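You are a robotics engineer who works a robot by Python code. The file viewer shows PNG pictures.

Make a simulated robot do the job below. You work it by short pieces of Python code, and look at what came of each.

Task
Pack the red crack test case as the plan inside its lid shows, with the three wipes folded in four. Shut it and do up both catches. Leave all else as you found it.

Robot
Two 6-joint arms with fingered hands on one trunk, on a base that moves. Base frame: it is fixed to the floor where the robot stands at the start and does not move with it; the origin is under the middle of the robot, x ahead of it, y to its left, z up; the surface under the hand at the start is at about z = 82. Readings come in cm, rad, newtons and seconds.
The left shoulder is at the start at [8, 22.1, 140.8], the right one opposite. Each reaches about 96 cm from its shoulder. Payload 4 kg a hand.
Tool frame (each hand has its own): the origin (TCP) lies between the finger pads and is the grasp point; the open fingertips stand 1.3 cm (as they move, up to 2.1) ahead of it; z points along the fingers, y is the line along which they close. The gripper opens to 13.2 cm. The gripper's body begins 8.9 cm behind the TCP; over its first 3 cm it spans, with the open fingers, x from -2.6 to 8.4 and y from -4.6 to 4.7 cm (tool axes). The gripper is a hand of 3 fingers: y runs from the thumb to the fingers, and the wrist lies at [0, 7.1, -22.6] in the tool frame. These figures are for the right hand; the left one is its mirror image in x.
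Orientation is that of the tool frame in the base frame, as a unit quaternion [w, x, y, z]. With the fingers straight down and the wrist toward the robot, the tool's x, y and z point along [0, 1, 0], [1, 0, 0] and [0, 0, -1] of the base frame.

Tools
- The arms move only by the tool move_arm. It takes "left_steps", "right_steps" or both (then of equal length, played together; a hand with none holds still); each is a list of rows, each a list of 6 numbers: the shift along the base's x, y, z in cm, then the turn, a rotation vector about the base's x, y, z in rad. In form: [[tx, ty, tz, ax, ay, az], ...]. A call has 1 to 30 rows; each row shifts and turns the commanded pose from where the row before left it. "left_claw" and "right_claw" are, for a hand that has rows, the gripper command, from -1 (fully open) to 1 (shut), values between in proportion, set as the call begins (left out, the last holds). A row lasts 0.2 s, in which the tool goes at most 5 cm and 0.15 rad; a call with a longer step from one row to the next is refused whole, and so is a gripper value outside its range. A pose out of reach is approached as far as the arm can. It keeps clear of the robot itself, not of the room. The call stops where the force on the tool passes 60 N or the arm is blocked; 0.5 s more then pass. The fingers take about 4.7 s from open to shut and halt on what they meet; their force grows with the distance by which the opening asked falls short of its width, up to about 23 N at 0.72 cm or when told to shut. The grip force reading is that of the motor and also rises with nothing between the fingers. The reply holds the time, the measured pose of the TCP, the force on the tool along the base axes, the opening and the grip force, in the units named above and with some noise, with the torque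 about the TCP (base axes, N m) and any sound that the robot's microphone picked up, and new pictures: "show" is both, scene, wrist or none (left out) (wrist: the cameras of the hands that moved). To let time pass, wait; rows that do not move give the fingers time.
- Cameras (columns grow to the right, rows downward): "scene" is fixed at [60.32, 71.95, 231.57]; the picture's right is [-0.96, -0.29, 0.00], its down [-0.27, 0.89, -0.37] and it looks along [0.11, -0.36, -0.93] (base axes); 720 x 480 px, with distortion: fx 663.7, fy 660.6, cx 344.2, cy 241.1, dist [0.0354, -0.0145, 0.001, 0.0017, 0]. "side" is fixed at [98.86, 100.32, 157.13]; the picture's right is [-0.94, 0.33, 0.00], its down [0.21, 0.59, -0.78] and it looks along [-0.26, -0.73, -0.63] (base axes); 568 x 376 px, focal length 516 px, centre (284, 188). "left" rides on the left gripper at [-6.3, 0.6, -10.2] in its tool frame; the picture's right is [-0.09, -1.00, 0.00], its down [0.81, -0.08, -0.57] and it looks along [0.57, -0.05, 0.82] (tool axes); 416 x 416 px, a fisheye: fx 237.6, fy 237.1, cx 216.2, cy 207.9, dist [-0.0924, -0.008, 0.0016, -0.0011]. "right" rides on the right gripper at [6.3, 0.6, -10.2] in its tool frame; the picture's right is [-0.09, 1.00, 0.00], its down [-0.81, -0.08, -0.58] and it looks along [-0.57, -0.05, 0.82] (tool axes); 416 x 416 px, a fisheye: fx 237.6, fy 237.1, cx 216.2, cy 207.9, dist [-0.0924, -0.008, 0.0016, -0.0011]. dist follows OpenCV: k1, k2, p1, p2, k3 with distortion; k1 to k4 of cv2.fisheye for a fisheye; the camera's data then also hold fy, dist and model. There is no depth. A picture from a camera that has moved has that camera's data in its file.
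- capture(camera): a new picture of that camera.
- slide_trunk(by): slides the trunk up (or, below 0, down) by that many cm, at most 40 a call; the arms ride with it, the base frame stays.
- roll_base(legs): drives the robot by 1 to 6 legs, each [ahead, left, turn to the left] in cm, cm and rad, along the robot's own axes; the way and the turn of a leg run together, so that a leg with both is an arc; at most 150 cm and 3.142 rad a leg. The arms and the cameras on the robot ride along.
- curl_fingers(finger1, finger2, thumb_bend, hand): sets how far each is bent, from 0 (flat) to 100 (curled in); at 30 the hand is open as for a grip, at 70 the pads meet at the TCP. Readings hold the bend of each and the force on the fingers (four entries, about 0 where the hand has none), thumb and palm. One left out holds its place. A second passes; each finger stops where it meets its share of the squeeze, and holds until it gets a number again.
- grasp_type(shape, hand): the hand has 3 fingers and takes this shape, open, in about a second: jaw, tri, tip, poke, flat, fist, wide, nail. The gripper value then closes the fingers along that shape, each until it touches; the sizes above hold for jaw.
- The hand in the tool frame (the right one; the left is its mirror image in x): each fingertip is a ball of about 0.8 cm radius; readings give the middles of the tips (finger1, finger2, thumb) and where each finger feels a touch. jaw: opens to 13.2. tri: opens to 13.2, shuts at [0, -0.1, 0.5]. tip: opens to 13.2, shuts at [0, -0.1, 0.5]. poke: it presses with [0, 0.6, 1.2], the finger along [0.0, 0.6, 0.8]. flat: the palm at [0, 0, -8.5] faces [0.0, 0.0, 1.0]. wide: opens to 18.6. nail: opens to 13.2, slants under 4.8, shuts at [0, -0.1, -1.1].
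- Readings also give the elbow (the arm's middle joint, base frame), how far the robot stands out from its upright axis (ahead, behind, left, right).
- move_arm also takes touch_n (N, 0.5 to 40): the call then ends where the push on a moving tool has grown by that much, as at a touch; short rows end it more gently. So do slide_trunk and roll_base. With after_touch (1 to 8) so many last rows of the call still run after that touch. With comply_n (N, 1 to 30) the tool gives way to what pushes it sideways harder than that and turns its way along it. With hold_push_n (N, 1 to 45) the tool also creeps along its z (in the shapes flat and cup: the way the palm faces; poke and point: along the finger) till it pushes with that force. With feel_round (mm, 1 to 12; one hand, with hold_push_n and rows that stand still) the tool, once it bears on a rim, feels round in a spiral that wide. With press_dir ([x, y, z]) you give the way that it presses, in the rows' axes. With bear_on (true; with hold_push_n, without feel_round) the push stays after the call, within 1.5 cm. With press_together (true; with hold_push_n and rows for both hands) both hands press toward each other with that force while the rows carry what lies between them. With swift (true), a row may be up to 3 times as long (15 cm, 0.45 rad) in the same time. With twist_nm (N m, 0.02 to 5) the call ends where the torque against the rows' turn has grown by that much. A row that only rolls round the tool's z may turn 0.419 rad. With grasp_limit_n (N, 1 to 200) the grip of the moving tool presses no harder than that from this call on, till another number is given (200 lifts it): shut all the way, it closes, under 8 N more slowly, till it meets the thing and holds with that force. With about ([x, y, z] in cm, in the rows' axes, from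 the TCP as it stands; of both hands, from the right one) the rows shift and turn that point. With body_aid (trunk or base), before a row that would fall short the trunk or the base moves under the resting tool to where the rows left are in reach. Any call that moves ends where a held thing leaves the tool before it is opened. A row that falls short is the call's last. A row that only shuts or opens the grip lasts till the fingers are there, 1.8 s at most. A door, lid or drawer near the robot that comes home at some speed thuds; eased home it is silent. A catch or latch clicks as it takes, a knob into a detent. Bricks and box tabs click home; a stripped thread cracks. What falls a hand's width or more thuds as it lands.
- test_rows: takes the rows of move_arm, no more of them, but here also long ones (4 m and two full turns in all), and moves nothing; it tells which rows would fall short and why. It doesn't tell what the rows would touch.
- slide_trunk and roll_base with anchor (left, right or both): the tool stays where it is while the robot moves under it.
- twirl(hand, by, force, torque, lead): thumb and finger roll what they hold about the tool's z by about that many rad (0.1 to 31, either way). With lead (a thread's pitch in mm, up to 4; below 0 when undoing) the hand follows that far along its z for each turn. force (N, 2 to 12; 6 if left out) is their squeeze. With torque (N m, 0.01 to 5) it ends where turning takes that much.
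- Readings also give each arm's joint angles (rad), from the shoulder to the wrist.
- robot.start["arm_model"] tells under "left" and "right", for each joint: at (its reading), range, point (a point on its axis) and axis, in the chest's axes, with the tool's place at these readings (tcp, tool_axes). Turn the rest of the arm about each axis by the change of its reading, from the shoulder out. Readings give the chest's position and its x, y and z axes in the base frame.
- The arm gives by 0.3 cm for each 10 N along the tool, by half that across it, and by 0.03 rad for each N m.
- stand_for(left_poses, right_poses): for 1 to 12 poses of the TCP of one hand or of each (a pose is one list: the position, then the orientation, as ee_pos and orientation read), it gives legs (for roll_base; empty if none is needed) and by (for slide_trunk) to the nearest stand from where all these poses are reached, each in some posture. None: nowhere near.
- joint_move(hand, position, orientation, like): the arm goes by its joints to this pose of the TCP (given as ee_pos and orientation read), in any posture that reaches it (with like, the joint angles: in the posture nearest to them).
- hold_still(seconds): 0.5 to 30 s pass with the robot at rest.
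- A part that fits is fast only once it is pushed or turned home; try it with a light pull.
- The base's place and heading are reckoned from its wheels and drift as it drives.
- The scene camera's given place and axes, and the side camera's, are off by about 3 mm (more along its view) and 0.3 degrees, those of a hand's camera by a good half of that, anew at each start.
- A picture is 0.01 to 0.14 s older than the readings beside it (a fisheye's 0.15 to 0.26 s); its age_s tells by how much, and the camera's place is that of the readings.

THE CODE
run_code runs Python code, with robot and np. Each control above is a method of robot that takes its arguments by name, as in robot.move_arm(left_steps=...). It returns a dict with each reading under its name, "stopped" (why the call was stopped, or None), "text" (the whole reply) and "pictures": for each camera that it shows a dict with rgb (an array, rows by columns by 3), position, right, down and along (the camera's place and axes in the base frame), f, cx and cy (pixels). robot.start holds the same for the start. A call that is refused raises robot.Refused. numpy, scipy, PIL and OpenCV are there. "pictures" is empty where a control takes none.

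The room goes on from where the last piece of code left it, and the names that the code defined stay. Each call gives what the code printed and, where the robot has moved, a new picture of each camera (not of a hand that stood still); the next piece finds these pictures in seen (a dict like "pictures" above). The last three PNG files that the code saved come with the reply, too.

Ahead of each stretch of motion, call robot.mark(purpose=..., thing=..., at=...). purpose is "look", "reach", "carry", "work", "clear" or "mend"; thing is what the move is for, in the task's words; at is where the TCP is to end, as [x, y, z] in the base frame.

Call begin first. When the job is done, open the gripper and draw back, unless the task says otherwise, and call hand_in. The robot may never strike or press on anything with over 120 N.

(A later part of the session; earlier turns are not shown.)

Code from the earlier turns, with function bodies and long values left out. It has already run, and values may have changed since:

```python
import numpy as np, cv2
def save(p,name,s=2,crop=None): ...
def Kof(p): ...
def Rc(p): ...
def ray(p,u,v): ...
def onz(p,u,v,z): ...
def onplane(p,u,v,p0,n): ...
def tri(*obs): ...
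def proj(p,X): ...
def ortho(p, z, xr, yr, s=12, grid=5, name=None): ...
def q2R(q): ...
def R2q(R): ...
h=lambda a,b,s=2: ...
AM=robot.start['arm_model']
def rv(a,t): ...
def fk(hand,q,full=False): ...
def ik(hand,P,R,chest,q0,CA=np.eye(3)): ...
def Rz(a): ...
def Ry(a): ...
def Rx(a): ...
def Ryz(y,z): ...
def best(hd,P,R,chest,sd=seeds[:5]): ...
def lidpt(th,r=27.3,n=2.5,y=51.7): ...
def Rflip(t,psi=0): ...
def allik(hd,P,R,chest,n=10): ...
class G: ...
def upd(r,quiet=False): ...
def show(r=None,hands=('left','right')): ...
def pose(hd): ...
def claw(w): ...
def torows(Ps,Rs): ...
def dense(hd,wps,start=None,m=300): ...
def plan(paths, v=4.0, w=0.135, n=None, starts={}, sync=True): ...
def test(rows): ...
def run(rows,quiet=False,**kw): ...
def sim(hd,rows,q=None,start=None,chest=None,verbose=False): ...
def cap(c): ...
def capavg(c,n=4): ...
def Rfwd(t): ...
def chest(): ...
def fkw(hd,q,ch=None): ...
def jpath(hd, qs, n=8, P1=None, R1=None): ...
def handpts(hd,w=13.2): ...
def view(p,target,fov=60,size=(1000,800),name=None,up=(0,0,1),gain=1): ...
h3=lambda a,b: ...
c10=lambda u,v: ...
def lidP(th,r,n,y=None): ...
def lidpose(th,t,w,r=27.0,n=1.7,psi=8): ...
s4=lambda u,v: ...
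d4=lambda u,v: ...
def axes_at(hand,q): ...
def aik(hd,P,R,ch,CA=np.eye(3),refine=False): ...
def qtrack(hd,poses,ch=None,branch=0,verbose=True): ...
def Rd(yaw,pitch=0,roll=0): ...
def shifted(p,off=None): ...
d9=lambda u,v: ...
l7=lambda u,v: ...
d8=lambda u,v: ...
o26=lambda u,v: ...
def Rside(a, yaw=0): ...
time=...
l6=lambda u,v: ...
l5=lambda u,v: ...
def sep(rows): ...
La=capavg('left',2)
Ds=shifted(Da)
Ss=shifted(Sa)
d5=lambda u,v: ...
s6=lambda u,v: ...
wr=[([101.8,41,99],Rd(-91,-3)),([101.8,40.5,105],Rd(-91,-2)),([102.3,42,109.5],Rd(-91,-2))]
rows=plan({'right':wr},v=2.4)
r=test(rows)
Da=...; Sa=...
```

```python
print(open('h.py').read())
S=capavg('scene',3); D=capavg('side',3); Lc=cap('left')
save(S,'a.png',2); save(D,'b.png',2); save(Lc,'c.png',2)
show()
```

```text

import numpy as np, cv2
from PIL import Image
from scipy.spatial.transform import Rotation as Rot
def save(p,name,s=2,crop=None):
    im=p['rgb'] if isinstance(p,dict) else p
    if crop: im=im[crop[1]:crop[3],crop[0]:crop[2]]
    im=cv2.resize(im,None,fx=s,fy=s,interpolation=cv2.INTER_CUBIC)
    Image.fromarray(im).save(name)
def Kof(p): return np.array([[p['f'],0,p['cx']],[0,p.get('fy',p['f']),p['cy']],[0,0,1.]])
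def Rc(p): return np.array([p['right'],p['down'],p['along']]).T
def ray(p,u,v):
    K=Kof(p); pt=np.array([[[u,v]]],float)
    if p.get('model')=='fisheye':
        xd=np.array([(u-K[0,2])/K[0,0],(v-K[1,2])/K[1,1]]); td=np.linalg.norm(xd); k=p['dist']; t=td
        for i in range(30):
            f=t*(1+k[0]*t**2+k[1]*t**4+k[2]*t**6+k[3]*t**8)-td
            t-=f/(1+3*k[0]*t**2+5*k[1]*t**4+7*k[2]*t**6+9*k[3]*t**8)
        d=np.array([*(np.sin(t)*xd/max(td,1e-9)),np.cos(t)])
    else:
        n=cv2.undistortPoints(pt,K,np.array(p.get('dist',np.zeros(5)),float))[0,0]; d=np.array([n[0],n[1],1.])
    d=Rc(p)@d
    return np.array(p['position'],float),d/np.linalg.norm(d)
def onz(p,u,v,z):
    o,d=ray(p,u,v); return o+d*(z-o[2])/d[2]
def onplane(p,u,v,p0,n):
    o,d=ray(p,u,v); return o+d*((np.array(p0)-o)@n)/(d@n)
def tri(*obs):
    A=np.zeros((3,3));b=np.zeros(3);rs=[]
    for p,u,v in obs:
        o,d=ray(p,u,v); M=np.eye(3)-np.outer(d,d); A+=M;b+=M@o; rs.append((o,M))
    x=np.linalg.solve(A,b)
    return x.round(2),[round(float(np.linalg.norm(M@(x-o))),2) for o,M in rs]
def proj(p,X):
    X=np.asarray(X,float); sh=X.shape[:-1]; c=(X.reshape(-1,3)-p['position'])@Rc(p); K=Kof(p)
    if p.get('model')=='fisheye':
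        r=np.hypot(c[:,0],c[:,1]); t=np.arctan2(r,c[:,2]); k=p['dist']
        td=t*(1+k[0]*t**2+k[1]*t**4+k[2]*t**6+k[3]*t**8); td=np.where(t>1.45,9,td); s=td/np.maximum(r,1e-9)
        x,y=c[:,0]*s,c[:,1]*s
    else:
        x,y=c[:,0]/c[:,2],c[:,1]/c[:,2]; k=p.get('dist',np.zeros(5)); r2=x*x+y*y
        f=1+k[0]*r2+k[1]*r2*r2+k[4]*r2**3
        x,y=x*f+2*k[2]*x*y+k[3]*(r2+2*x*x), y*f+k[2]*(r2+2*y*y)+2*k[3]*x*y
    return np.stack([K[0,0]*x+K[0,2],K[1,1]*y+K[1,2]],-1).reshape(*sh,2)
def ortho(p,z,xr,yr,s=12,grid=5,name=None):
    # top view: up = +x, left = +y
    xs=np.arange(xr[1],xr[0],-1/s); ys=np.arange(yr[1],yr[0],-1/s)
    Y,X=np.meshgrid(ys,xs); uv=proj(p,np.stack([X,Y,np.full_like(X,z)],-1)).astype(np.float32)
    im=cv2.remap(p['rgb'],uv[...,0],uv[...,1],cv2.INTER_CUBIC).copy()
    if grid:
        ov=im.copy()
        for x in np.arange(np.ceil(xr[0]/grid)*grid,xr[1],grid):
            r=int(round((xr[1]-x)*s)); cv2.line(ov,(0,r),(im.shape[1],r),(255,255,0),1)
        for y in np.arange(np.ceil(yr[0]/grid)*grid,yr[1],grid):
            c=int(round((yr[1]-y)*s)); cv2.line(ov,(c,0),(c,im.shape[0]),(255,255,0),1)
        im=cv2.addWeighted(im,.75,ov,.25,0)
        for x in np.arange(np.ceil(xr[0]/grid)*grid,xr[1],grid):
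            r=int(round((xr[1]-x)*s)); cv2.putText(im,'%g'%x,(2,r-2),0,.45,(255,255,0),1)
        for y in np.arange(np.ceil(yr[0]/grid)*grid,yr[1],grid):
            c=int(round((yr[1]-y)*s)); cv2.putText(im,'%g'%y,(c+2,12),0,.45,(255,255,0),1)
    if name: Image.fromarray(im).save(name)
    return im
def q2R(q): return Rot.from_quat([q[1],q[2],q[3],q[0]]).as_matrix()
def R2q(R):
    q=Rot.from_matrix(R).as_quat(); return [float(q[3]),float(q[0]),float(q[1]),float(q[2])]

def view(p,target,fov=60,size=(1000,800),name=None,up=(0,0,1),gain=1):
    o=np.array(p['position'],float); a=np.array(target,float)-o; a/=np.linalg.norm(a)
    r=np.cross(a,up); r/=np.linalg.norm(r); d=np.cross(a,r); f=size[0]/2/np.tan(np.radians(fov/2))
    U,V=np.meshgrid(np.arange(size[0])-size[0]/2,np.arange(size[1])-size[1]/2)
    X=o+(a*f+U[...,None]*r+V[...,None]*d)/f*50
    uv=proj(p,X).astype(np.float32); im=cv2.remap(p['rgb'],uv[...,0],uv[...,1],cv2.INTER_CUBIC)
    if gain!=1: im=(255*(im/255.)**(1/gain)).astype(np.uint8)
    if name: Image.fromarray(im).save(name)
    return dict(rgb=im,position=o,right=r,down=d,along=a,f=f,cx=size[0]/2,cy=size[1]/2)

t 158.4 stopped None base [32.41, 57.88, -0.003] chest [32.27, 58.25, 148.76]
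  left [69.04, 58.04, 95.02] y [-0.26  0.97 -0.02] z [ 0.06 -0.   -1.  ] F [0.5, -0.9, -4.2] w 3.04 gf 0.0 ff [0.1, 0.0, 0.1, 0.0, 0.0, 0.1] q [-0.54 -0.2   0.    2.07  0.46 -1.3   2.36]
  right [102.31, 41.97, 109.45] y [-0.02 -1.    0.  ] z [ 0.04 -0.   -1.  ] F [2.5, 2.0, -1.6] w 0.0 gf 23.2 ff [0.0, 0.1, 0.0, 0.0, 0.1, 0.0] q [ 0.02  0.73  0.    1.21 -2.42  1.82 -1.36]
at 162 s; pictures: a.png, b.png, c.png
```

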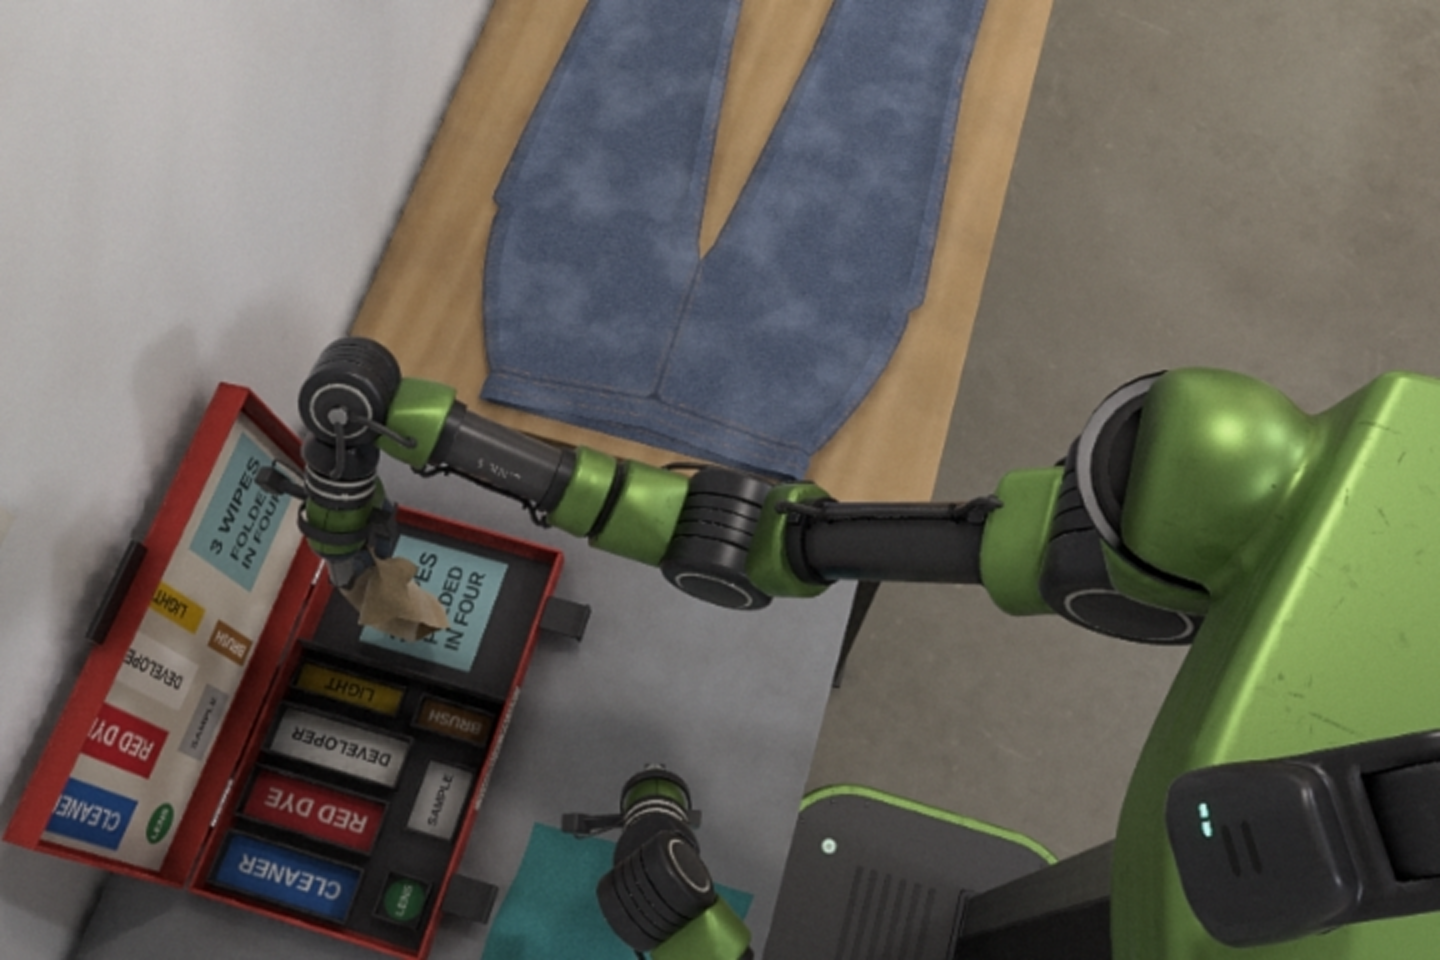

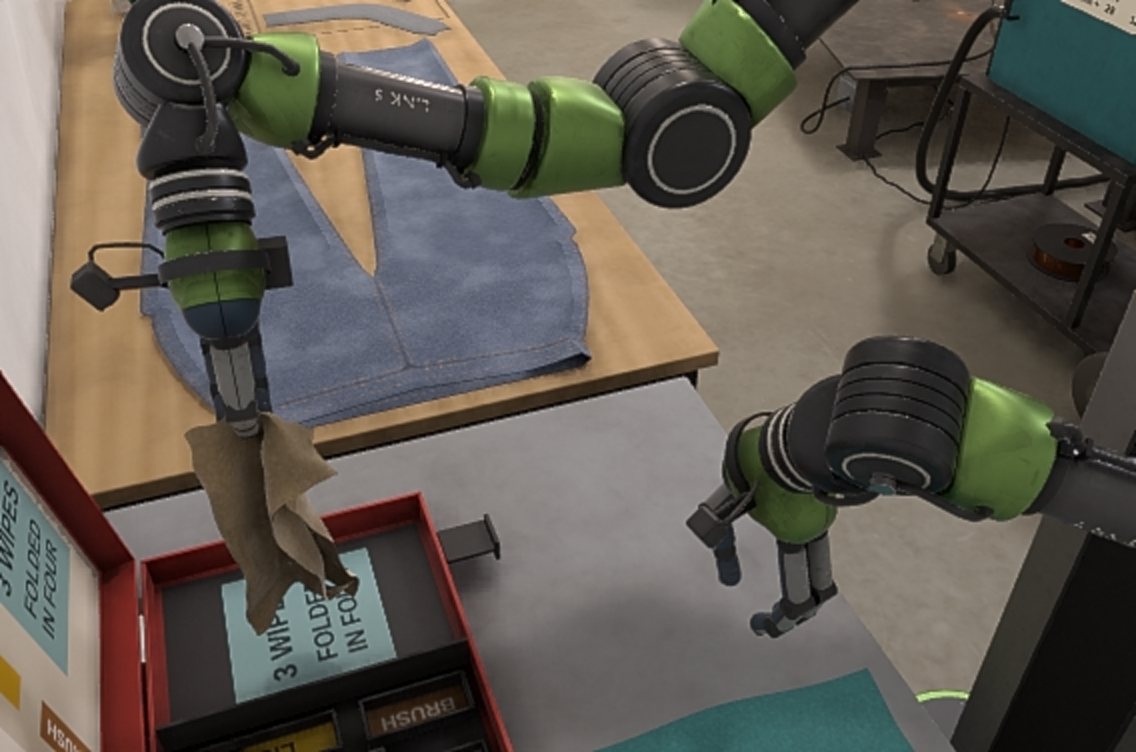

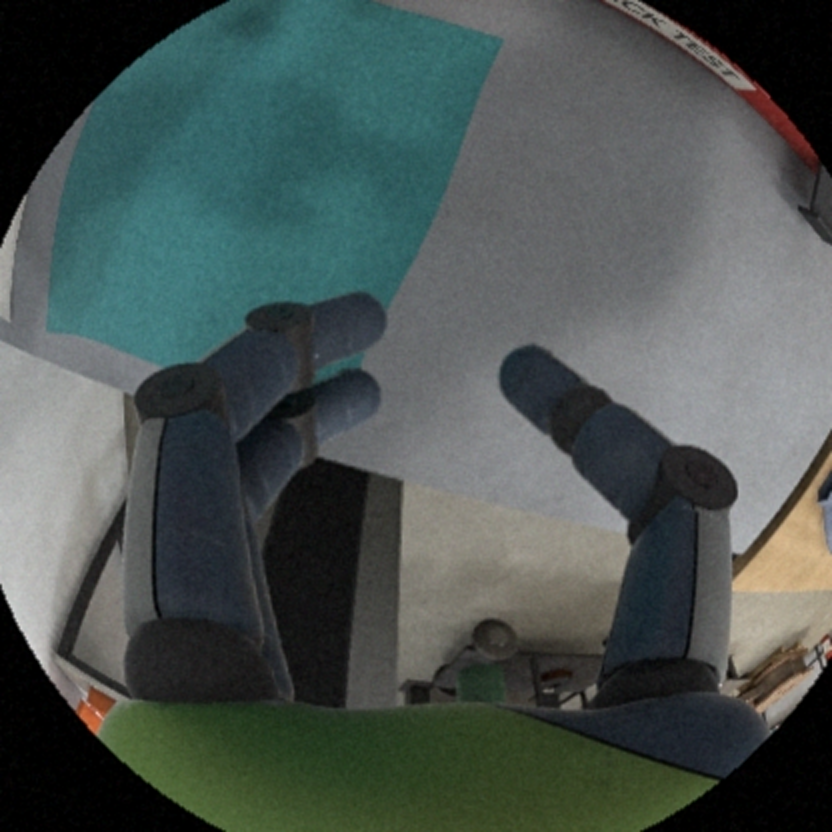

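```python
D=capavg('side',6); S=capavg('scene',6); Rc_=capavg('right',4)
view(shifted(D),[102,42,98],24,(900,1000),'a.png',gain=1.3)
view(shifted(S),[102,42,98],14,(900,900),'b.png',up=(1,0,0),gain=1.3)
save(Rc_,'c.png',2)
```

```text
at 162 s; pictures: a.png, b.png, c.png
```

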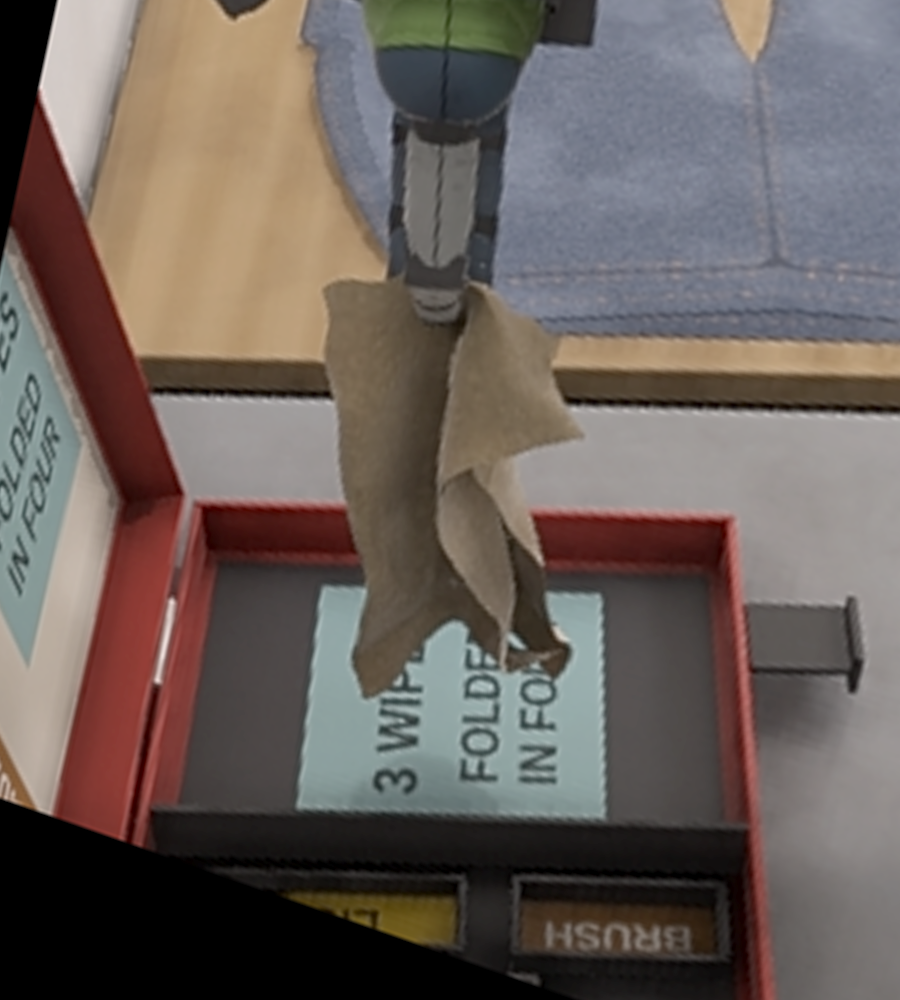

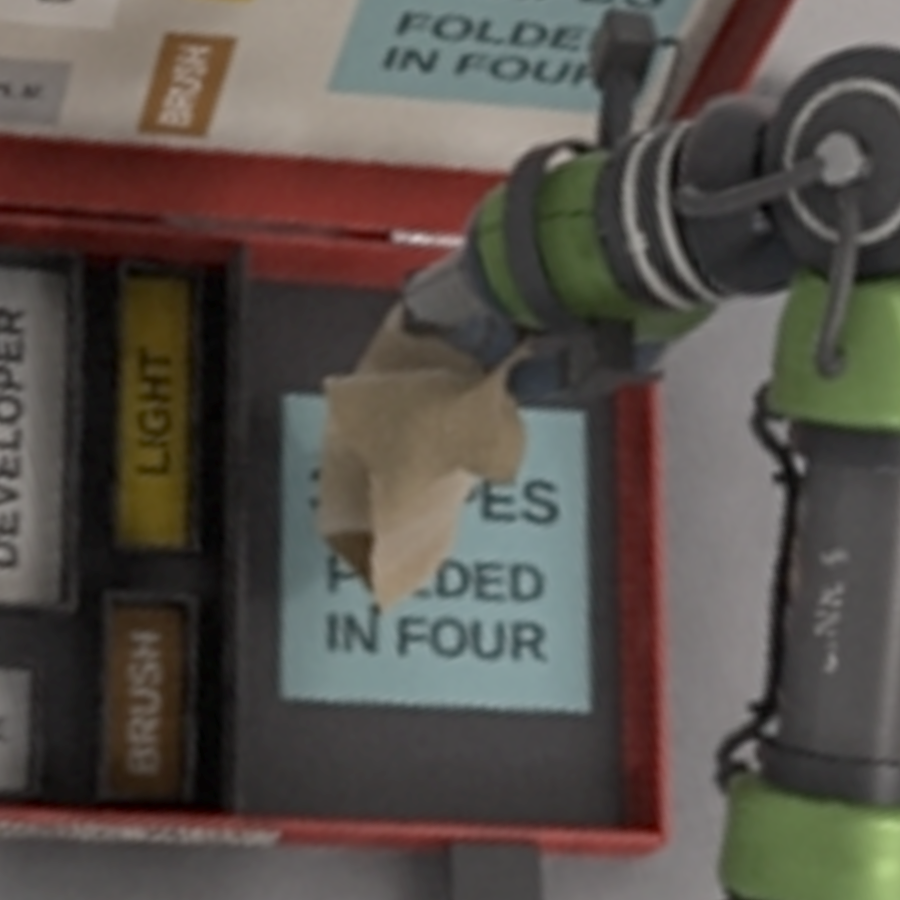

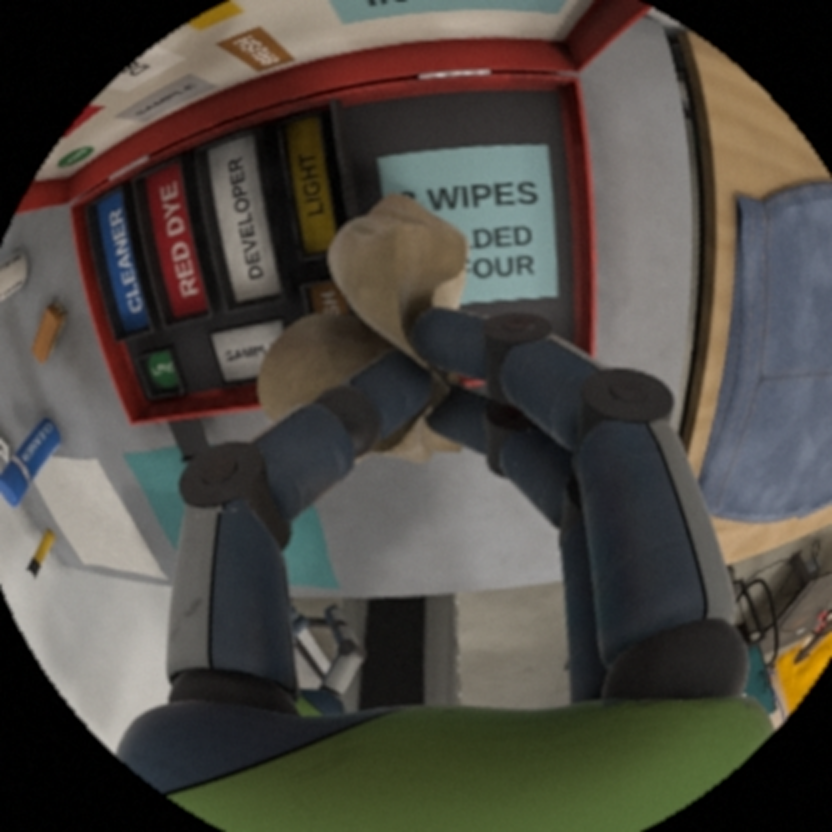

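```python
vd=view(shifted(D),[102,42,98],24,(900,1000)); vs=view(shifted(S),[102,42,98],14,(900,900),up=(1,0,0))
for nm,a in dict(topA=(583,435),topB=(557,338),topF=(326,285),botF=(368,695),botA=(502,668),botB=(568,660),mid=(440,485)).items():
    o,d=ray(vd,*a)
    print(nm,[ (np.round(o+d*(y-o[1])/d[1],1).tolist(), np.round(proj(vs,o+d*(y-o[1])/d[1])).tolist(), np.round(2*proj(Rc_,o+d*(y-o[1])/d[1])).tolist()) for y in (38,40,42,44,46,48)])
```

```text
topA [([96.7, 38.0, 98.0], [550.0, 586.0], [520.0, 365.0]), ([96.8, 40.0, 99.9], [512.0, 569.0], [486.0, 384.0]), ([96.9, 42.0, 101.7], [473.0, 552.0], [446.0, 407.0]), ([97.0, 44.0, 103.6], [432.0, 534.0], [399.0, 433.0]), ([97.0, 46.0, 105.4], [390.0, 515.0], [347.0, 462.0]), ([97.1, 48.0, 107.3], [347.0, 496.0], [290.0, 494.0])]
topB [([98.0, 38.0, 103.2], [585.0, 521.0], [539.0, 394.0]), ([98.0, 40.0, 104.9], [545.0, 504.0], [497.0, 420.0]), ([98.1, 42.0, 106.6], [504.0, 488.0], [446.0, 450.0]), ([98.1, 44.0, 108.3], [461.0, 470.0], [386.0, 485.0]), ([98.1, 46.0, 110.0], [417.0, 452.0], [320.0, 523.0]), ([98.2, 48.0, 111.6], [372.0, 434.0], [251.0, 562.0])]
topF [([107.0, 38.0, 105.5], [598.0, 275.0], [546.0, 183.0]), ([106.7, 40.0, 107.1], [558.0, 263.0], [489.0, 198.0]), ([106.5, 42.0, 108.7], [517.0, 251.0], [414.0, 221.0]), ([106.3, 44.0, 110.4], [474.0, 238.0], [319.0, 257.0]), ([106.0, 46.0, 112.0], [431.0, 225.0], [210.0, 309.0]), ([105.8, 48.0, 113.6], [385.0, 211.0], [105.0, 372.0])]
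botF [([106.0, 38.0, 81.0], [450.0, 477.0], [477.0, 173.0]), ([105.8, 40.0, 83.4], [418.0, 463.0], [454.0, 179.0]), ([105.6, 42.0, 85.8], [384.0, 449.0], [428.0, 186.0]), ([105.4, 44.0, 88.2], [350.0, 435.0], [398.0, 195.0]), ([105.2, 46.0, 90.6], [314.0, 420.0], [364.0, 206.0]), ([105.0, 48.0, 93.0], [276.0, 405.0], [325.0, 220.0])]
botA [([99.8, 38.0, 83.3], [462.0, 601.0], [487.0, 248.0]), ([99.8, 40.0, 85.6], [429.0, 586.0], [463.0, 257.0]), ([99.8, 42.0, 87.9], [394.0, 570.0], [437.0, 267.0]), ([99.7, 44.0, 90.3], [359.0, 553.0], [406.0, 280.0]), ([99.7, 46.0, 92.6], [322.0, 536.0], [372.0, 294.0]), ([99.7, 48.0, 94.9], [283.0, 518.0], [333.0, 312.0])]
botB [([96.8, 38.0, 84.0], [466.0, 666.0], [490.0, 286.0]), ([96.9, 40.0, 86.3], [433.0, 649.0], [467.0, 296.0]), ([96.9, 42.0, 88.6], [398.0, 632.0], [441.0, 307.0]), ([97.0, 44.0, 90.9], [362.0, 614.0], [411.0, 321.0]), ([97.1, 46.0, 93.2], [324.0, 595.0], [377.0, 337.0]), ([97.2, 48.0, 95.5], [285.0, 576.0], [340.0, 355.0])]
mid [([102.6, 38.0, 94.9], [529.0, 464.0], [506.0, 245.0]), ([102.5, 40.0, 96.9], [493.0, 449.0], [472.0, 257.0]), ([102.4, 42.0, 98.8], [455.0, 434.0], [433.0, 273.0]), ([102.3, 44.0, 100.8], [416.0, 419.0], [386.0, 292.0]), ([102.2, 46.0, 102.7], [375.0, 403.0], [333.0, 316.0]), ([102.1, 48.0, 104.7], [334.0, 387.0], [273.0, 345.0])]
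at 162 s; pictures: none, as the robot has not moved
```

```python
X=102.4
path=[([X,44.3,105.8],Rd(-91,-3)),([X,41.3,101.8],Rd(-91,-3,3)),([X,36.8,97.2],Rd(-91,-4,6)),([X,34.0,94.2],Rd(-91,-4,6)),([X,34.5,92.3],Rd(-91,-4,0)),([X,38,90.7],Rd(-91,-4,-6)),([X,41,88.3],Rd(-91,-4,-12)),([X,42.5,85.8],Rd(-91,-4,-15)),([X,42.5,83.8],Rd(-91,-4,0)),([X,34,83.8],Rd(-91,-4,0))]
print(Rd(-91,-4,-15)[:,2])
for cz in (148.8,145.8,143):
    print(cz); qtrack('right',path,ch=[32.27,58.25,cz],branch=1)
```

```text
[ 0.07 -0.26 -0.96]
148.8
    [102.4  44.3 105.8] [-0.02  0.71  0.    1.12 -2.44  1.71 -1.41] marg 0.30 (j5)
    [102.4  41.3 101.8] [ 0.05  0.7   0.    1.02 -2.39  1.66 -1.53] marg 0.35 (j5)
    [102.4  36.8  97.2] [ 0.14  0.72  0.    0.84 -2.34  1.6  -1.71] marg 0.41 (j5)
    [102.4  34.   94.2] [ 0.18  0.77  0.    0.66 -2.34  1.54 -1.83] marg 0.41 (j3)
    [102.4  34.5  92.3] [ 0.14  0.76  0.    0.65 -2.44  1.47 -1.82] marg 0.40 (j3)
    [102.4  38.   90.7] [ 0.04  0.74  0.    0.65 -2.53  1.38 -1.74] marg 0.33 (j4)
    [102.4  41.   88.3] [-0.05  0.79  0.    0.48 -2.62  1.23 -1.71] marg 0.23 (j3)
    [102.4  42.5  85.8] OUT OF REACH
    [102.4  42.5  83.8] OUT OF REACH
    [102.4  34.   83.8] OUT OF REACH
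145.8
    [102.4  44.3 105.8] [-0.02  0.73  0.    1.18 -2.43  1.77 -1.36] marg 0.24 (j5)
    [102.4  41.3 101.8] [ 0.05  0.71  0.    1.09 -2.38  1.72 -1.47] marg 0.29 (j5)
    [102.4  36.8  97.2] [ 0.14  0.71  0.    0.95 -2.33  1.67 -1.64] marg 0.34 (j5)
    [102.4  34.   94.2] [ 0.18  0.74  0.    0.8  -2.34  1.62 -1.75] marg 0.39 (j5)
    [102.4  34.5  92.3] [ 0.14  0.72  0.    0.8  -2.44  1.56 -1.74] marg 0.42 (j4)
    [102.4  38.   90.7] [ 0.04  0.7   0.    0.8  -2.54  1.48 -1.67] marg 0.32 (j4)
    [102.4  41.   88.3] [-0.05  0.73  0.    0.7  -2.64  1.36 -1.63] marg 0.22 (j4)
    [102.4  42.5  85.8] [-0.09  0.79  0.    0.51 -2.68  1.22 -1.64] marg 0.18 (j4)
    [102.4  42.5  83.8] OUT OF REACH
    [102.4  34.   83.8] OUT OF REACH
143
    [102.4  44.3 105.8] [-0.02  0.76  0.    1.22 -2.42  1.82 -1.31] marg 0.19 (j5)
    [102.4  41.3 101.8] [ 0.05  0.72  0.    1.15 -2.37  1.77 -1.42] marg 0.24 (j5)
    [102.4  36.8  97.2] [ 0.14  0.71  0.    1.03 -2.33  1.72 -1.58] marg 0.29 (j5)
    [102.4  34.   94.2] [ 0.18  0.72  0.    0.91 -2.33  1.68 -1.69] marg 0.32 (j5)
    [102.4  34.5  92.3] [ 0.14  0.71  0.    0.91 -2.44  1.63 -1.68] marg 0.38 (j5)
    [102.4  38.   90.7] [ 0.04  0.69  0.    0.91 -2.55  1.56 -1.62] marg 0.32 (j4)
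    [102.4  41.   88.3] [-0.05  0.7   0.    0.84 -2.65  1.45 -1.58] marg 0.21 (j4)
    [102.4  42.5  85.8] [-0.09  0.73  0.    0.71 -2.7   1.35 -1.58] marg 0.16 (j4)
    [102.4  42.5  83.8] [ 0.01  0.78  0.    0.52 -2.41  1.31 -1.79] marg 0.27 (j3)
    [102.4  34.   83.8] [ 0.15  0.85  0.    0.39 -2.42  1.35 -1.93] marg 0.14 (j3)
at 162 s; pictures: none, as the robot has not moved
```

```python
robot.mark(purpose='work',thing='tan wipe',at=[X,34.0,94.2])
r=upd(robot.slide_trunk(by=-6,anchor='right'))
rows=plan({'right':path[:4]},v=2.0)
r=test(rows)
if 'every row is in reach' in r['text']:
    run(rows)
D=capavg('side',4); S=capavg('scene',4); Rc_=capavg('right',3)
view(shifted(D),[102,40,87],24,(900,900),'a.png',gain=1.3)
view(shifted(S),[102,40,85],14,(900,900),'b.png',up=(1,0,0),gain=1.3)
save(Rc_,'c.png',2)
```

```text
t 163.3 stopped None base [32.41, 57.88, -0.003] chest [32.27, 58.23, 142.73]
  left [69.0, 58.02, 89.03] y [-0.26  0.97 -0.02] z [ 0.06 -0.   -1.  ] F [0.7, -0.4, -3.3] w 3.04 gf 0.1 ff [0.1, 0.0, 0.0, 0.0, 0.1, 0.1] q [-0.54 -0.2   0.    2.07  0.45 -1.31  2.36]
  right [102.36, 41.94, 109.54] y [-0.02 -1.    0.  ] z [ 0.04 -0.   -1.  ] F [2.8, 2.0, -1.4] w 0.0 gf 23.2 ff [0.0, 0.1, 0.1, 0.1, 0.1, 0.0] q [ 0.02  0.79  0.    1.28 -2.39  1.92 -1.26]
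TEST 12 rows: every row is in reach
right fingertips at the last pose, as now bent (base frame): [[103.6, 33.7, 93.7], [101.2, 33.7, 93.5], [102.4, 34.9, 94.0]]
t 166.3 stopped None base [32.41, 57.88, -0.003] chest [32.24, 58.18, 142.73]
  left [69.05, 58.04, 89.04] y [-0.26  0.97 -0.02] z [ 0.06 -0.   -1.  ] F [0.4, -0.7, -3.7] w 3.04 gf 0.1 ff [0.0, 0.0, 0.1, 0.0, 0.1, 0.1] q [-0.54 -0.2   0.    2.07  0.46 -1.31  2.36]
  right [102.3, 33.95, 94.13] y [-0.01 -0.99 -0.1 ] z [ 0.07  0.1  -0.99] F [2.0, 2.4, -0.8] w 0.0 gf 22.7 ff [0.0, 0.0, 0.0, 0.1, 0.0, 0.0] q [ 0.19  0.7   0.    0.96 -2.33  1.71 -1.67]
at 166 s; pictures: scene, right, left, side, a.png, b.png, c.png
```

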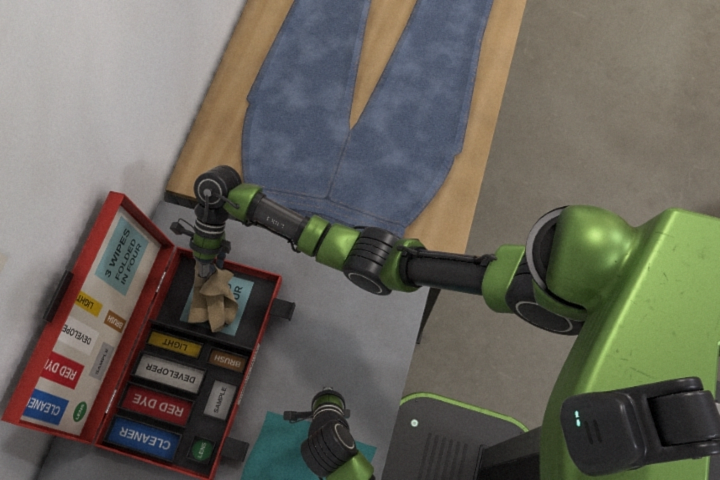

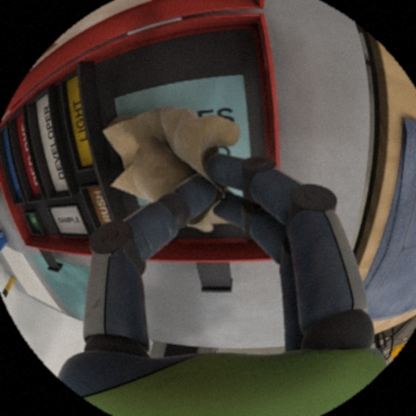

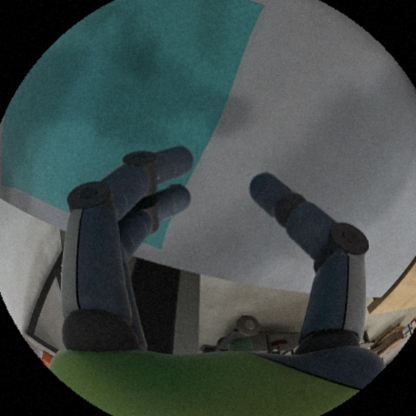

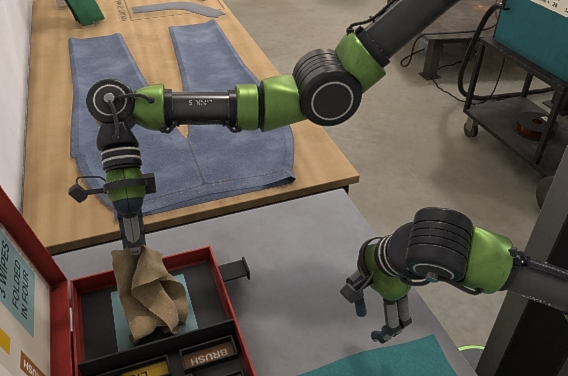

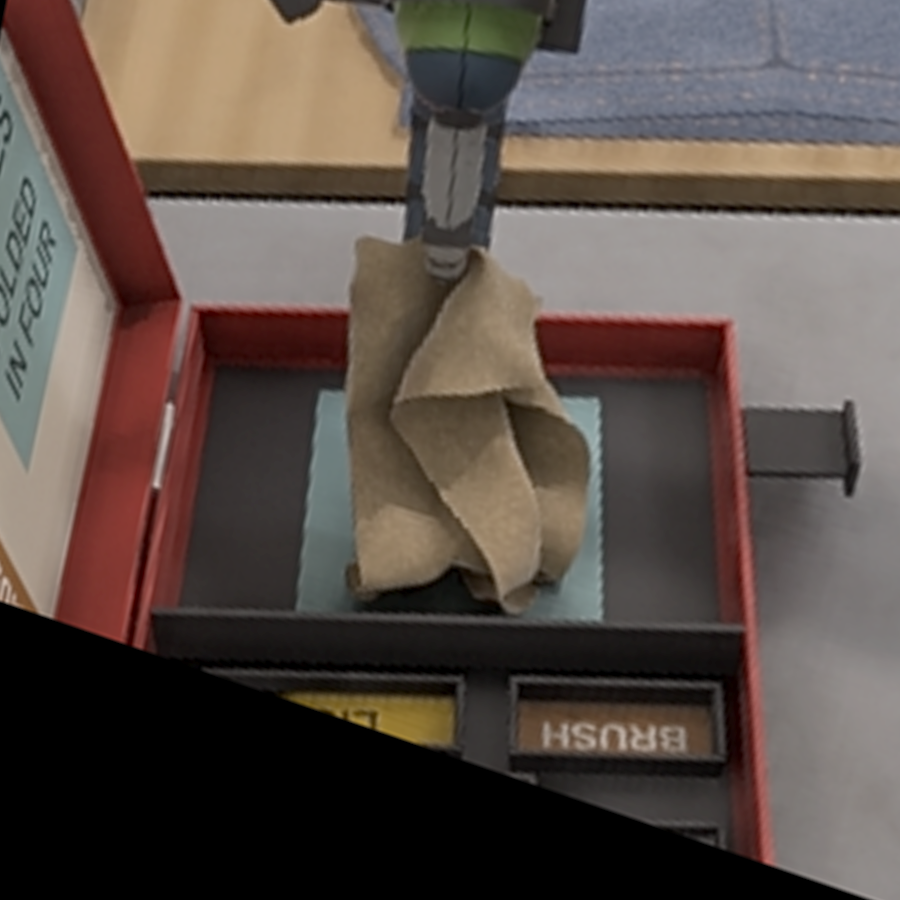

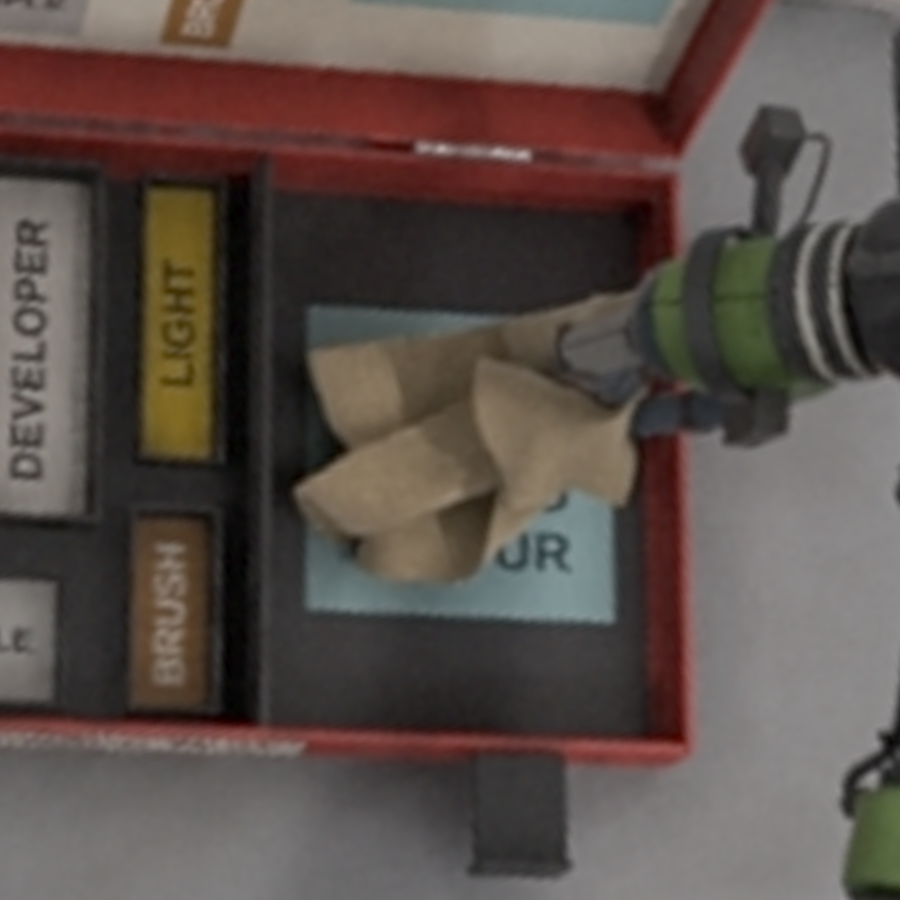

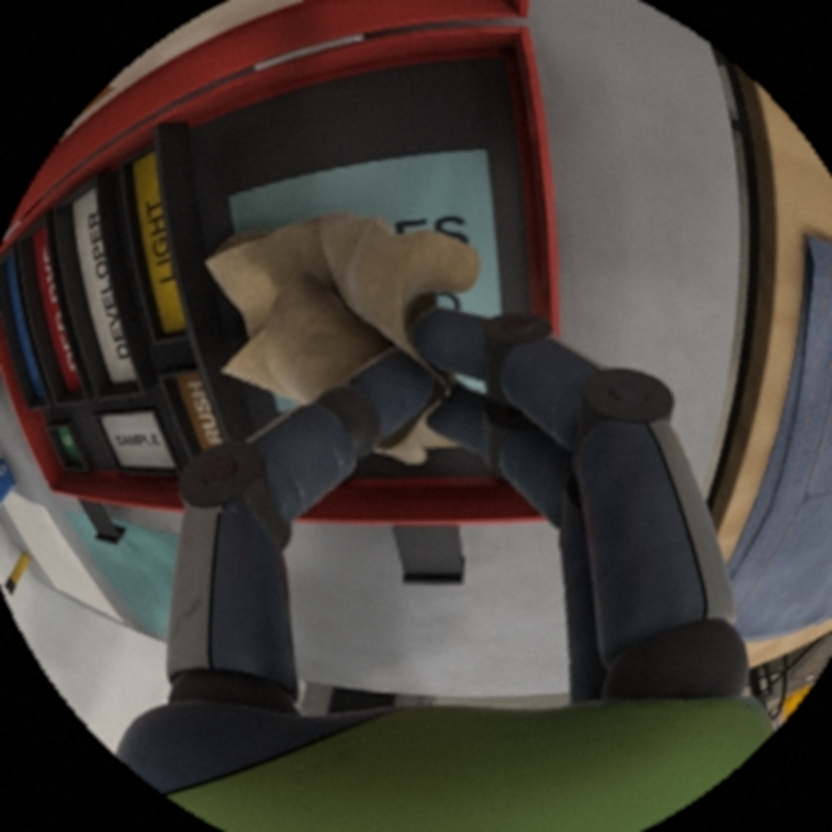

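```python
X=74.5
path=[([101,37,103],Rd(-91,-4,3)),([97,40,110],Rd(-91,-4,0)),([84,47,110],Rd(-91,-4,0)),([X,51.5,106],Rd(-91,-2,0)),([X,46,103],Rd(-91,-2,5)),([X,38,98],Rd(-91,-2,12)),([X,31,91],Rd(-91,-2,15)),([X,25,85.5],Rd(-91,-2,15))]
qtrack('right',path,branch=1)
print(); qtrack('right',path,branch=0)
lp=[([70,66,97],Rd(105,-3)),([72,72,100],Rd(100,-3))]
qtrack('left',lp,branch=0)
print(AM['right']['range'])
```

```text
[101  37 103] [ 0.12  0.69  0.    1.25 -2.35  1.85 -1.43] marg 0.15 (j5)
    [ 97  40 110] [ 0.05  0.66  0.    1.55 -2.35  2.01 -1.21] marg -0.01 (j5)
    [ 84  47 110] [-0.09  0.38  0.    2.04 -2.33  2.09 -0.95] marg -0.08 (j5)
    [ 74.5  51.5 106. ] [-0.24  0.14  0.    2.25 -2.39  2.01 -0.86] marg -0.01 (j5)
    [ 74.5  46.  103. ] [-0.03  0.05  0.    2.23 -2.25  2.   -1.03] marg 0.01 (j5)
    [74.5 38.  98. ] [ 0.27 -0.01  0.    2.09 -2.1   2.04 -1.31] marg -0.04 (j5)
    [74.5 31.  91. ] [ 0.48  0.01  0.    1.83 -2.12  2.08 -1.62] marg -0.07 (j5)
    [74.5 25.  85.5] [ 0.61  0.08  0.    1.59 -2.22  2.09 -1.86] marg -0.08 (j5)

    [101  37 103] [ 0.12  0.69  0.    1.25  0.79 -1.85  1.71] marg 0.15 (j5)
    [ 97  40 110] [ 0.05  0.66  0.    1.55  0.79 -2.01  1.93] marg -0.01 (j5)
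    [ 84  47 110] [-0.09  0.38  0.    2.04  0.81 -2.09  2.19] marg -0.08 (j5)
    [ 74.5  51.5 106. ] [-0.24  0.14  0.    2.25  0.75 -2.01  2.28] marg -0.01 (j5)
    [ 74.5  46.  103. ] [-0.03  0.05  0.    2.23  0.89 -2.    2.11] marg 0.01 (j5)
    [74.5 38.  98. ] [ 0.27 -0.01  0.    2.09  1.04 -2.04  1.83] marg -0.04 (j5)
    [74.5 31.  91. ] [ 0.48  0.01  0.    1.83  1.02 -2.08  1.52] marg -0.07 (j5)
    [74.5 25.  85.5] [ 0.61  0.08  0.    1.59  0.92 -2.09  1.28] marg -0.08 (j5)
    [70 66 97] [-0.26 -0.18  0.    2.29  0.58 -1.65  2.26] marg 0.28 (j3)
    [ 72  72 100] [-0.04 -0.1   0.    2.31  0.72 -1.89  2.11] marg 0.12 (j5)
[[-1.8675, 1.8675], [-1.15192, 2.16421], [0.0, 0.0], [0.03491, 2.56563], [-2.86234, 2.86234], [-2.00713, 2.00713], [-3.00197, 3.00197]]
at 166 s; pictures: none, as the robot has not moved
```

```python
path=[([101,37,103],Rd(-91,-6,2)),([97,40,109.5],Rd(-91,-10,0)),([84,47,109.5],Rd(-91,-13,0)),([X,51,106],Rd(-91,-9,0)),([X,46,103],Rd(-91,-7,0)),([X,38,98],Rd(-91,-5,3)),([X,31,91],Rd(-91,-4,5)),([X,24.5,86],Rd(-91,-3,5))]
qs=qtrack('right',path,branch=1)
lp=[([69.5,62,95],Rd(105,-3)),([70.5,68,98],Rd(103,-3)),([72,73,99],Rd(100,-4)),([72,74,99],Rd(100,-4))]
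rows=plan({'right':path[:4],'left':lp},v=3.5)
r=test(rows)
if 'every row is in reach' in r['text'] and min(2.007-abs(q[5]) for q in qs)>0.03:
    robot.mark(purpose='mend',thing='tan wipe',at=[X,24.5,86])
    run(rows)
    D=capavg('side',3); view(shifted(D),[74,50,95],30,(900,900),'a.png',gain=1.3)
```

```text
[101  37 103] [ 0.11  0.67  0.    1.29 -2.37  1.84 -1.44] marg 0.16 (j5)
    [ 97.   40.  109.5] [ 0.06  0.59  0.    1.64 -2.37  1.96 -1.27] marg 0.05 (j5)
    [ 84.   47.  109.5] [-0.1   0.29  0.    2.15 -2.39  1.99 -1.06] marg 0.02 (j5)
    [ 74.5  51.  106. ] [-0.25  0.07  0.    2.33 -2.45  1.94 -0.95] marg 0.06 (j5)
    [ 74.5  46.  103. ] [-0.09  0.01  0.    2.29 -2.39  1.97 -1.08] marg 0.04 (j5)
    [74.5 38.  98. ] [ 0.19 -0.04  0.    2.17 -2.28  2.02 -1.34] marg -0.01 (j5)
    [74.5 31.  91. ] [ 0.4  -0.04  0.    1.94 -2.29  2.02 -1.63] marg -0.01 (j5)
    [74.5 24.5 86. ] [ 0.55  0.03  0.    1.72 -2.36  2.03 -1.86] marg -0.03 (j5)
TEST 16 rows: every row is in reach
left fingertips at the last pose, as now bent (base frame): [[72.8, 76.5, 98.6], [70.4, 76.0, 98.4], [72.4, 71.6, 98.6]]
right fingertips at the last pose, as now bent (base frame): [[75.8, 50.7, 105.7], [73.5, 50.7, 105.3], [74.6, 52.0, 105.7]]
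at 166 s; pictures: scene, side
```

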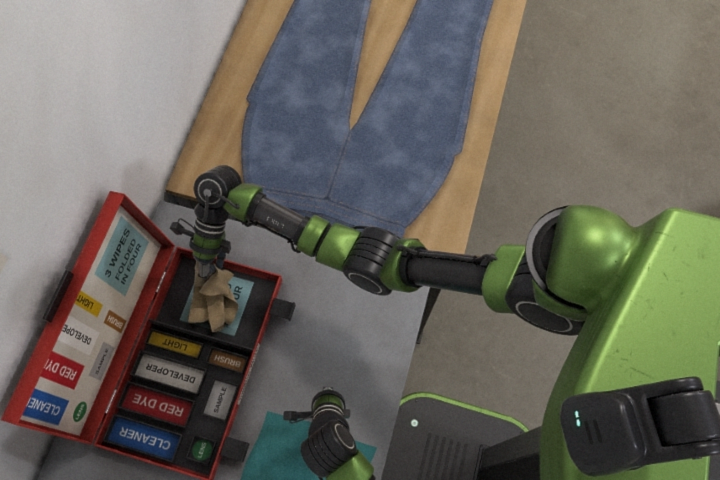

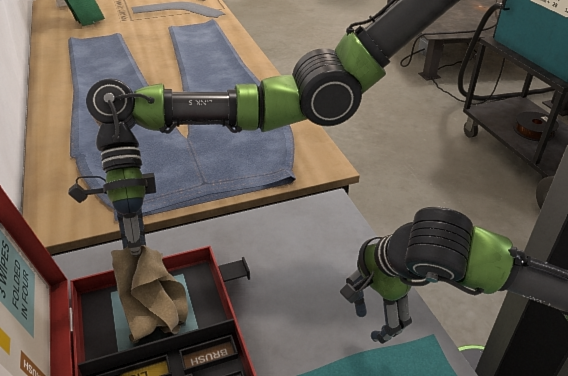

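```python
path=[([101,37,103],Rd(-91,-6,1)),([97,40,109.5],Rd(-91,-11,-2)),([84,47,109.5],Rd(-91,-15,-3)),([X,51,106],Rd(-91,-9,-2)),([X,46,103],Rd(-91,-7,-2)),([X,38,98],Rd(-91,-6,-1)),([X,31,91],Rd(-91,-5,0)),([X,24.5,86],Rd(-91,-4,0))]
qs=qtrack('right',path,branch=1)
rows=plan({'right':path[:4],'left':lp},v=3.5)
r=test(rows)
if 'every row is in reach' in r['text'] and min(2.007-abs(q[5]) for q in qs)>0.03:
    robot.mark(purpose='mend',thing='tan wipe',at=[X,24.5,86])
    run(rows)
    D=capavg('side',3); view(shifted(D),[74,50,95],30,(900,900),'a.png',gain=1.3)
```

```text
[101  37 103] [ 0.11  0.67  0.    1.3  -2.38  1.85 -1.44] marg 0.16 (j5)
    [ 97.   40.  109.5] [ 0.04  0.58  0.    1.66 -2.41  1.96 -1.28] marg 0.05 (j5)
    [ 84.   47.  109.5] [-0.13  0.28  0.    2.17 -2.47  1.99 -1.1 ] marg 0.01 (j5)
    [ 74.5  51.  106. ] [-0.27  0.08  0.    2.33 -2.49  1.96 -0.95] marg 0.04 (j5)
    [ 74.5  46.  103. ] [-0.12  0.02  0.    2.3  -2.43  1.98 -1.08] marg 0.03 (j5)
    [74.5 38.  98. ] [ 0.14 -0.05  0.    2.2  -2.37  2.   -1.34] marg 0.00 (j5)
    [74.5 31.  91. ] [ 0.35 -0.06  0.    1.99 -2.38  1.99 -1.64] marg 0.02 (j5)
    [74.5 24.5 86. ] [ 0.51 -0.    0.    1.78 -2.44  1.99 -1.86] marg 0.02 (j5)
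TEST 16 rows: every row is in reach
left fingertips at the last pose, as now bent (base frame): [[72.8, 76.5, 98.6], [70.4, 76.0, 98.4], [72.4, 71.6, 98.6]]
right fingertips at the last pose, as now bent (base frame): [[75.8, 50.7, 105.7], [73.5, 50.7, 105.4], [74.6, 51.9, 105.7]]
at 166 s; pictures: scene, side
```

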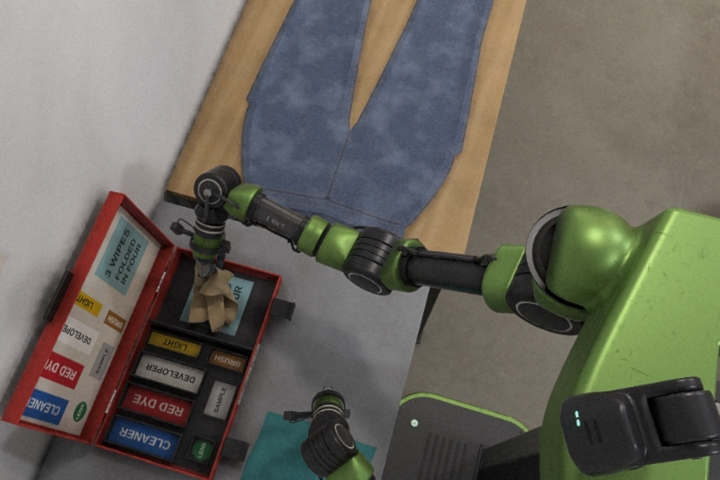

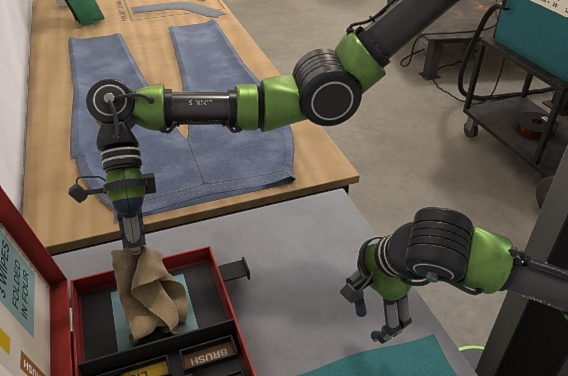

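```python
path=[([101,37,103],Rd(-91,-7,1)),([97,40,109],Rd(-91,-13,0)),([84,47,109],Rd(-91,-18,0)),([X,51,106],Rd(-91,-13,0)),([X,46,103],Rd(-91,-12,0)),([X,38,98],Rd(-91,-12,0)),([X,31,91],Rd(-91,-11,0)),([X,24.5,86],Rd(-91,-10,0))]
qs=qtrack('right',path,branch=1)
rows=plan({'right':path[:4],'left':lp},v=3.5)
r=test(rows)
if 'every row is in reach' in r['text'] and min(2.007-abs(q[5]) for q in qs)>0.03:
    robot.mark(purpose='mend',thing='tan wipe',at=[X,24.5,86])
    run(rows)
    D=capavg('side',3); view(shifted(D),[74,50,95],30,(900,900),'a.png',gain=1.3)
```

```text
[101  37 103] [ 0.11  0.66  0.    1.32 -2.38  1.84 -1.45] marg 0.17 (j5)
    [ 97  40 109] [ 0.06  0.55  0.    1.68 -2.37  1.92 -1.3 ] marg 0.08 (j5)
    [ 84  47 109] [-0.11  0.23  0.    2.2  -2.43  1.92 -1.14] marg 0.09 (j5)
    [ 74.5  51.  106. ] [-0.26  0.02  0.    2.37 -2.49  1.89 -1.  ] marg 0.11 (j5)
    [ 74.5  46.  103. ] [-0.1  -0.05  0.    2.34 -2.42  1.9  -1.15] marg 0.11 (j5)
    [74.5 38.  98. ] [ 0.17 -0.12  0.    2.25 -2.36  1.92 -1.43] marg 0.08 (j5)
    [74.5 31.  91. ] [ 0.38 -0.12  0.    2.04 -2.37  1.92 -1.73] marg 0.09 (j5)
    [74.5 24.5 86. ] [ 0.54 -0.06  0.    1.83 -2.41  1.93 -1.95] marg 0.08 (j5)
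TEST 16 rows: every row is in reach
left fingertips at the last pose, as now bent (base frame): [[72.8, 76.5, 98.5], [70.4, 76.0, 98.4], [72.4, 71.6, 98.6]]
right fingertips at the last pose, as now bent (base frame): [[75.8, 50.7, 105.8], [73.5, 50.7, 105.3], [74.6, 52.0, 105.7]]
t 170.9 stopped None base [32.41, 57.88, -0.003] chest [32.11, 58.29, 142.73]
  left [71.96, 73.97, 98.96] y [-0.18  0.98 -0.01] z [ 0.07  0.   -1.  ] F [0.8, -1.0, -3.8] w 3.04 gf 0.0 ff [0.0, 0.0, 0.1, 0.0, 0.0, 0.0] q [ 0.02 -0.13  0.    2.31  0.73 -1.88  2.04]
  right [74.6, 51.06, 106.03] y [-0.02 -1.   -0.01] z [ 0.22  0.   -0.97] F [2.0, 1.7, -1.0] w 0.0 gf 22.9 ff [0.0, 0.0, 0.0, 0.0, 0.1, 0.1] q [-0.26  0.02  0.    2.38 -2.49  1.89 -1.  ]
at 171 s; pictures: scene, right, left, side, a.png
```

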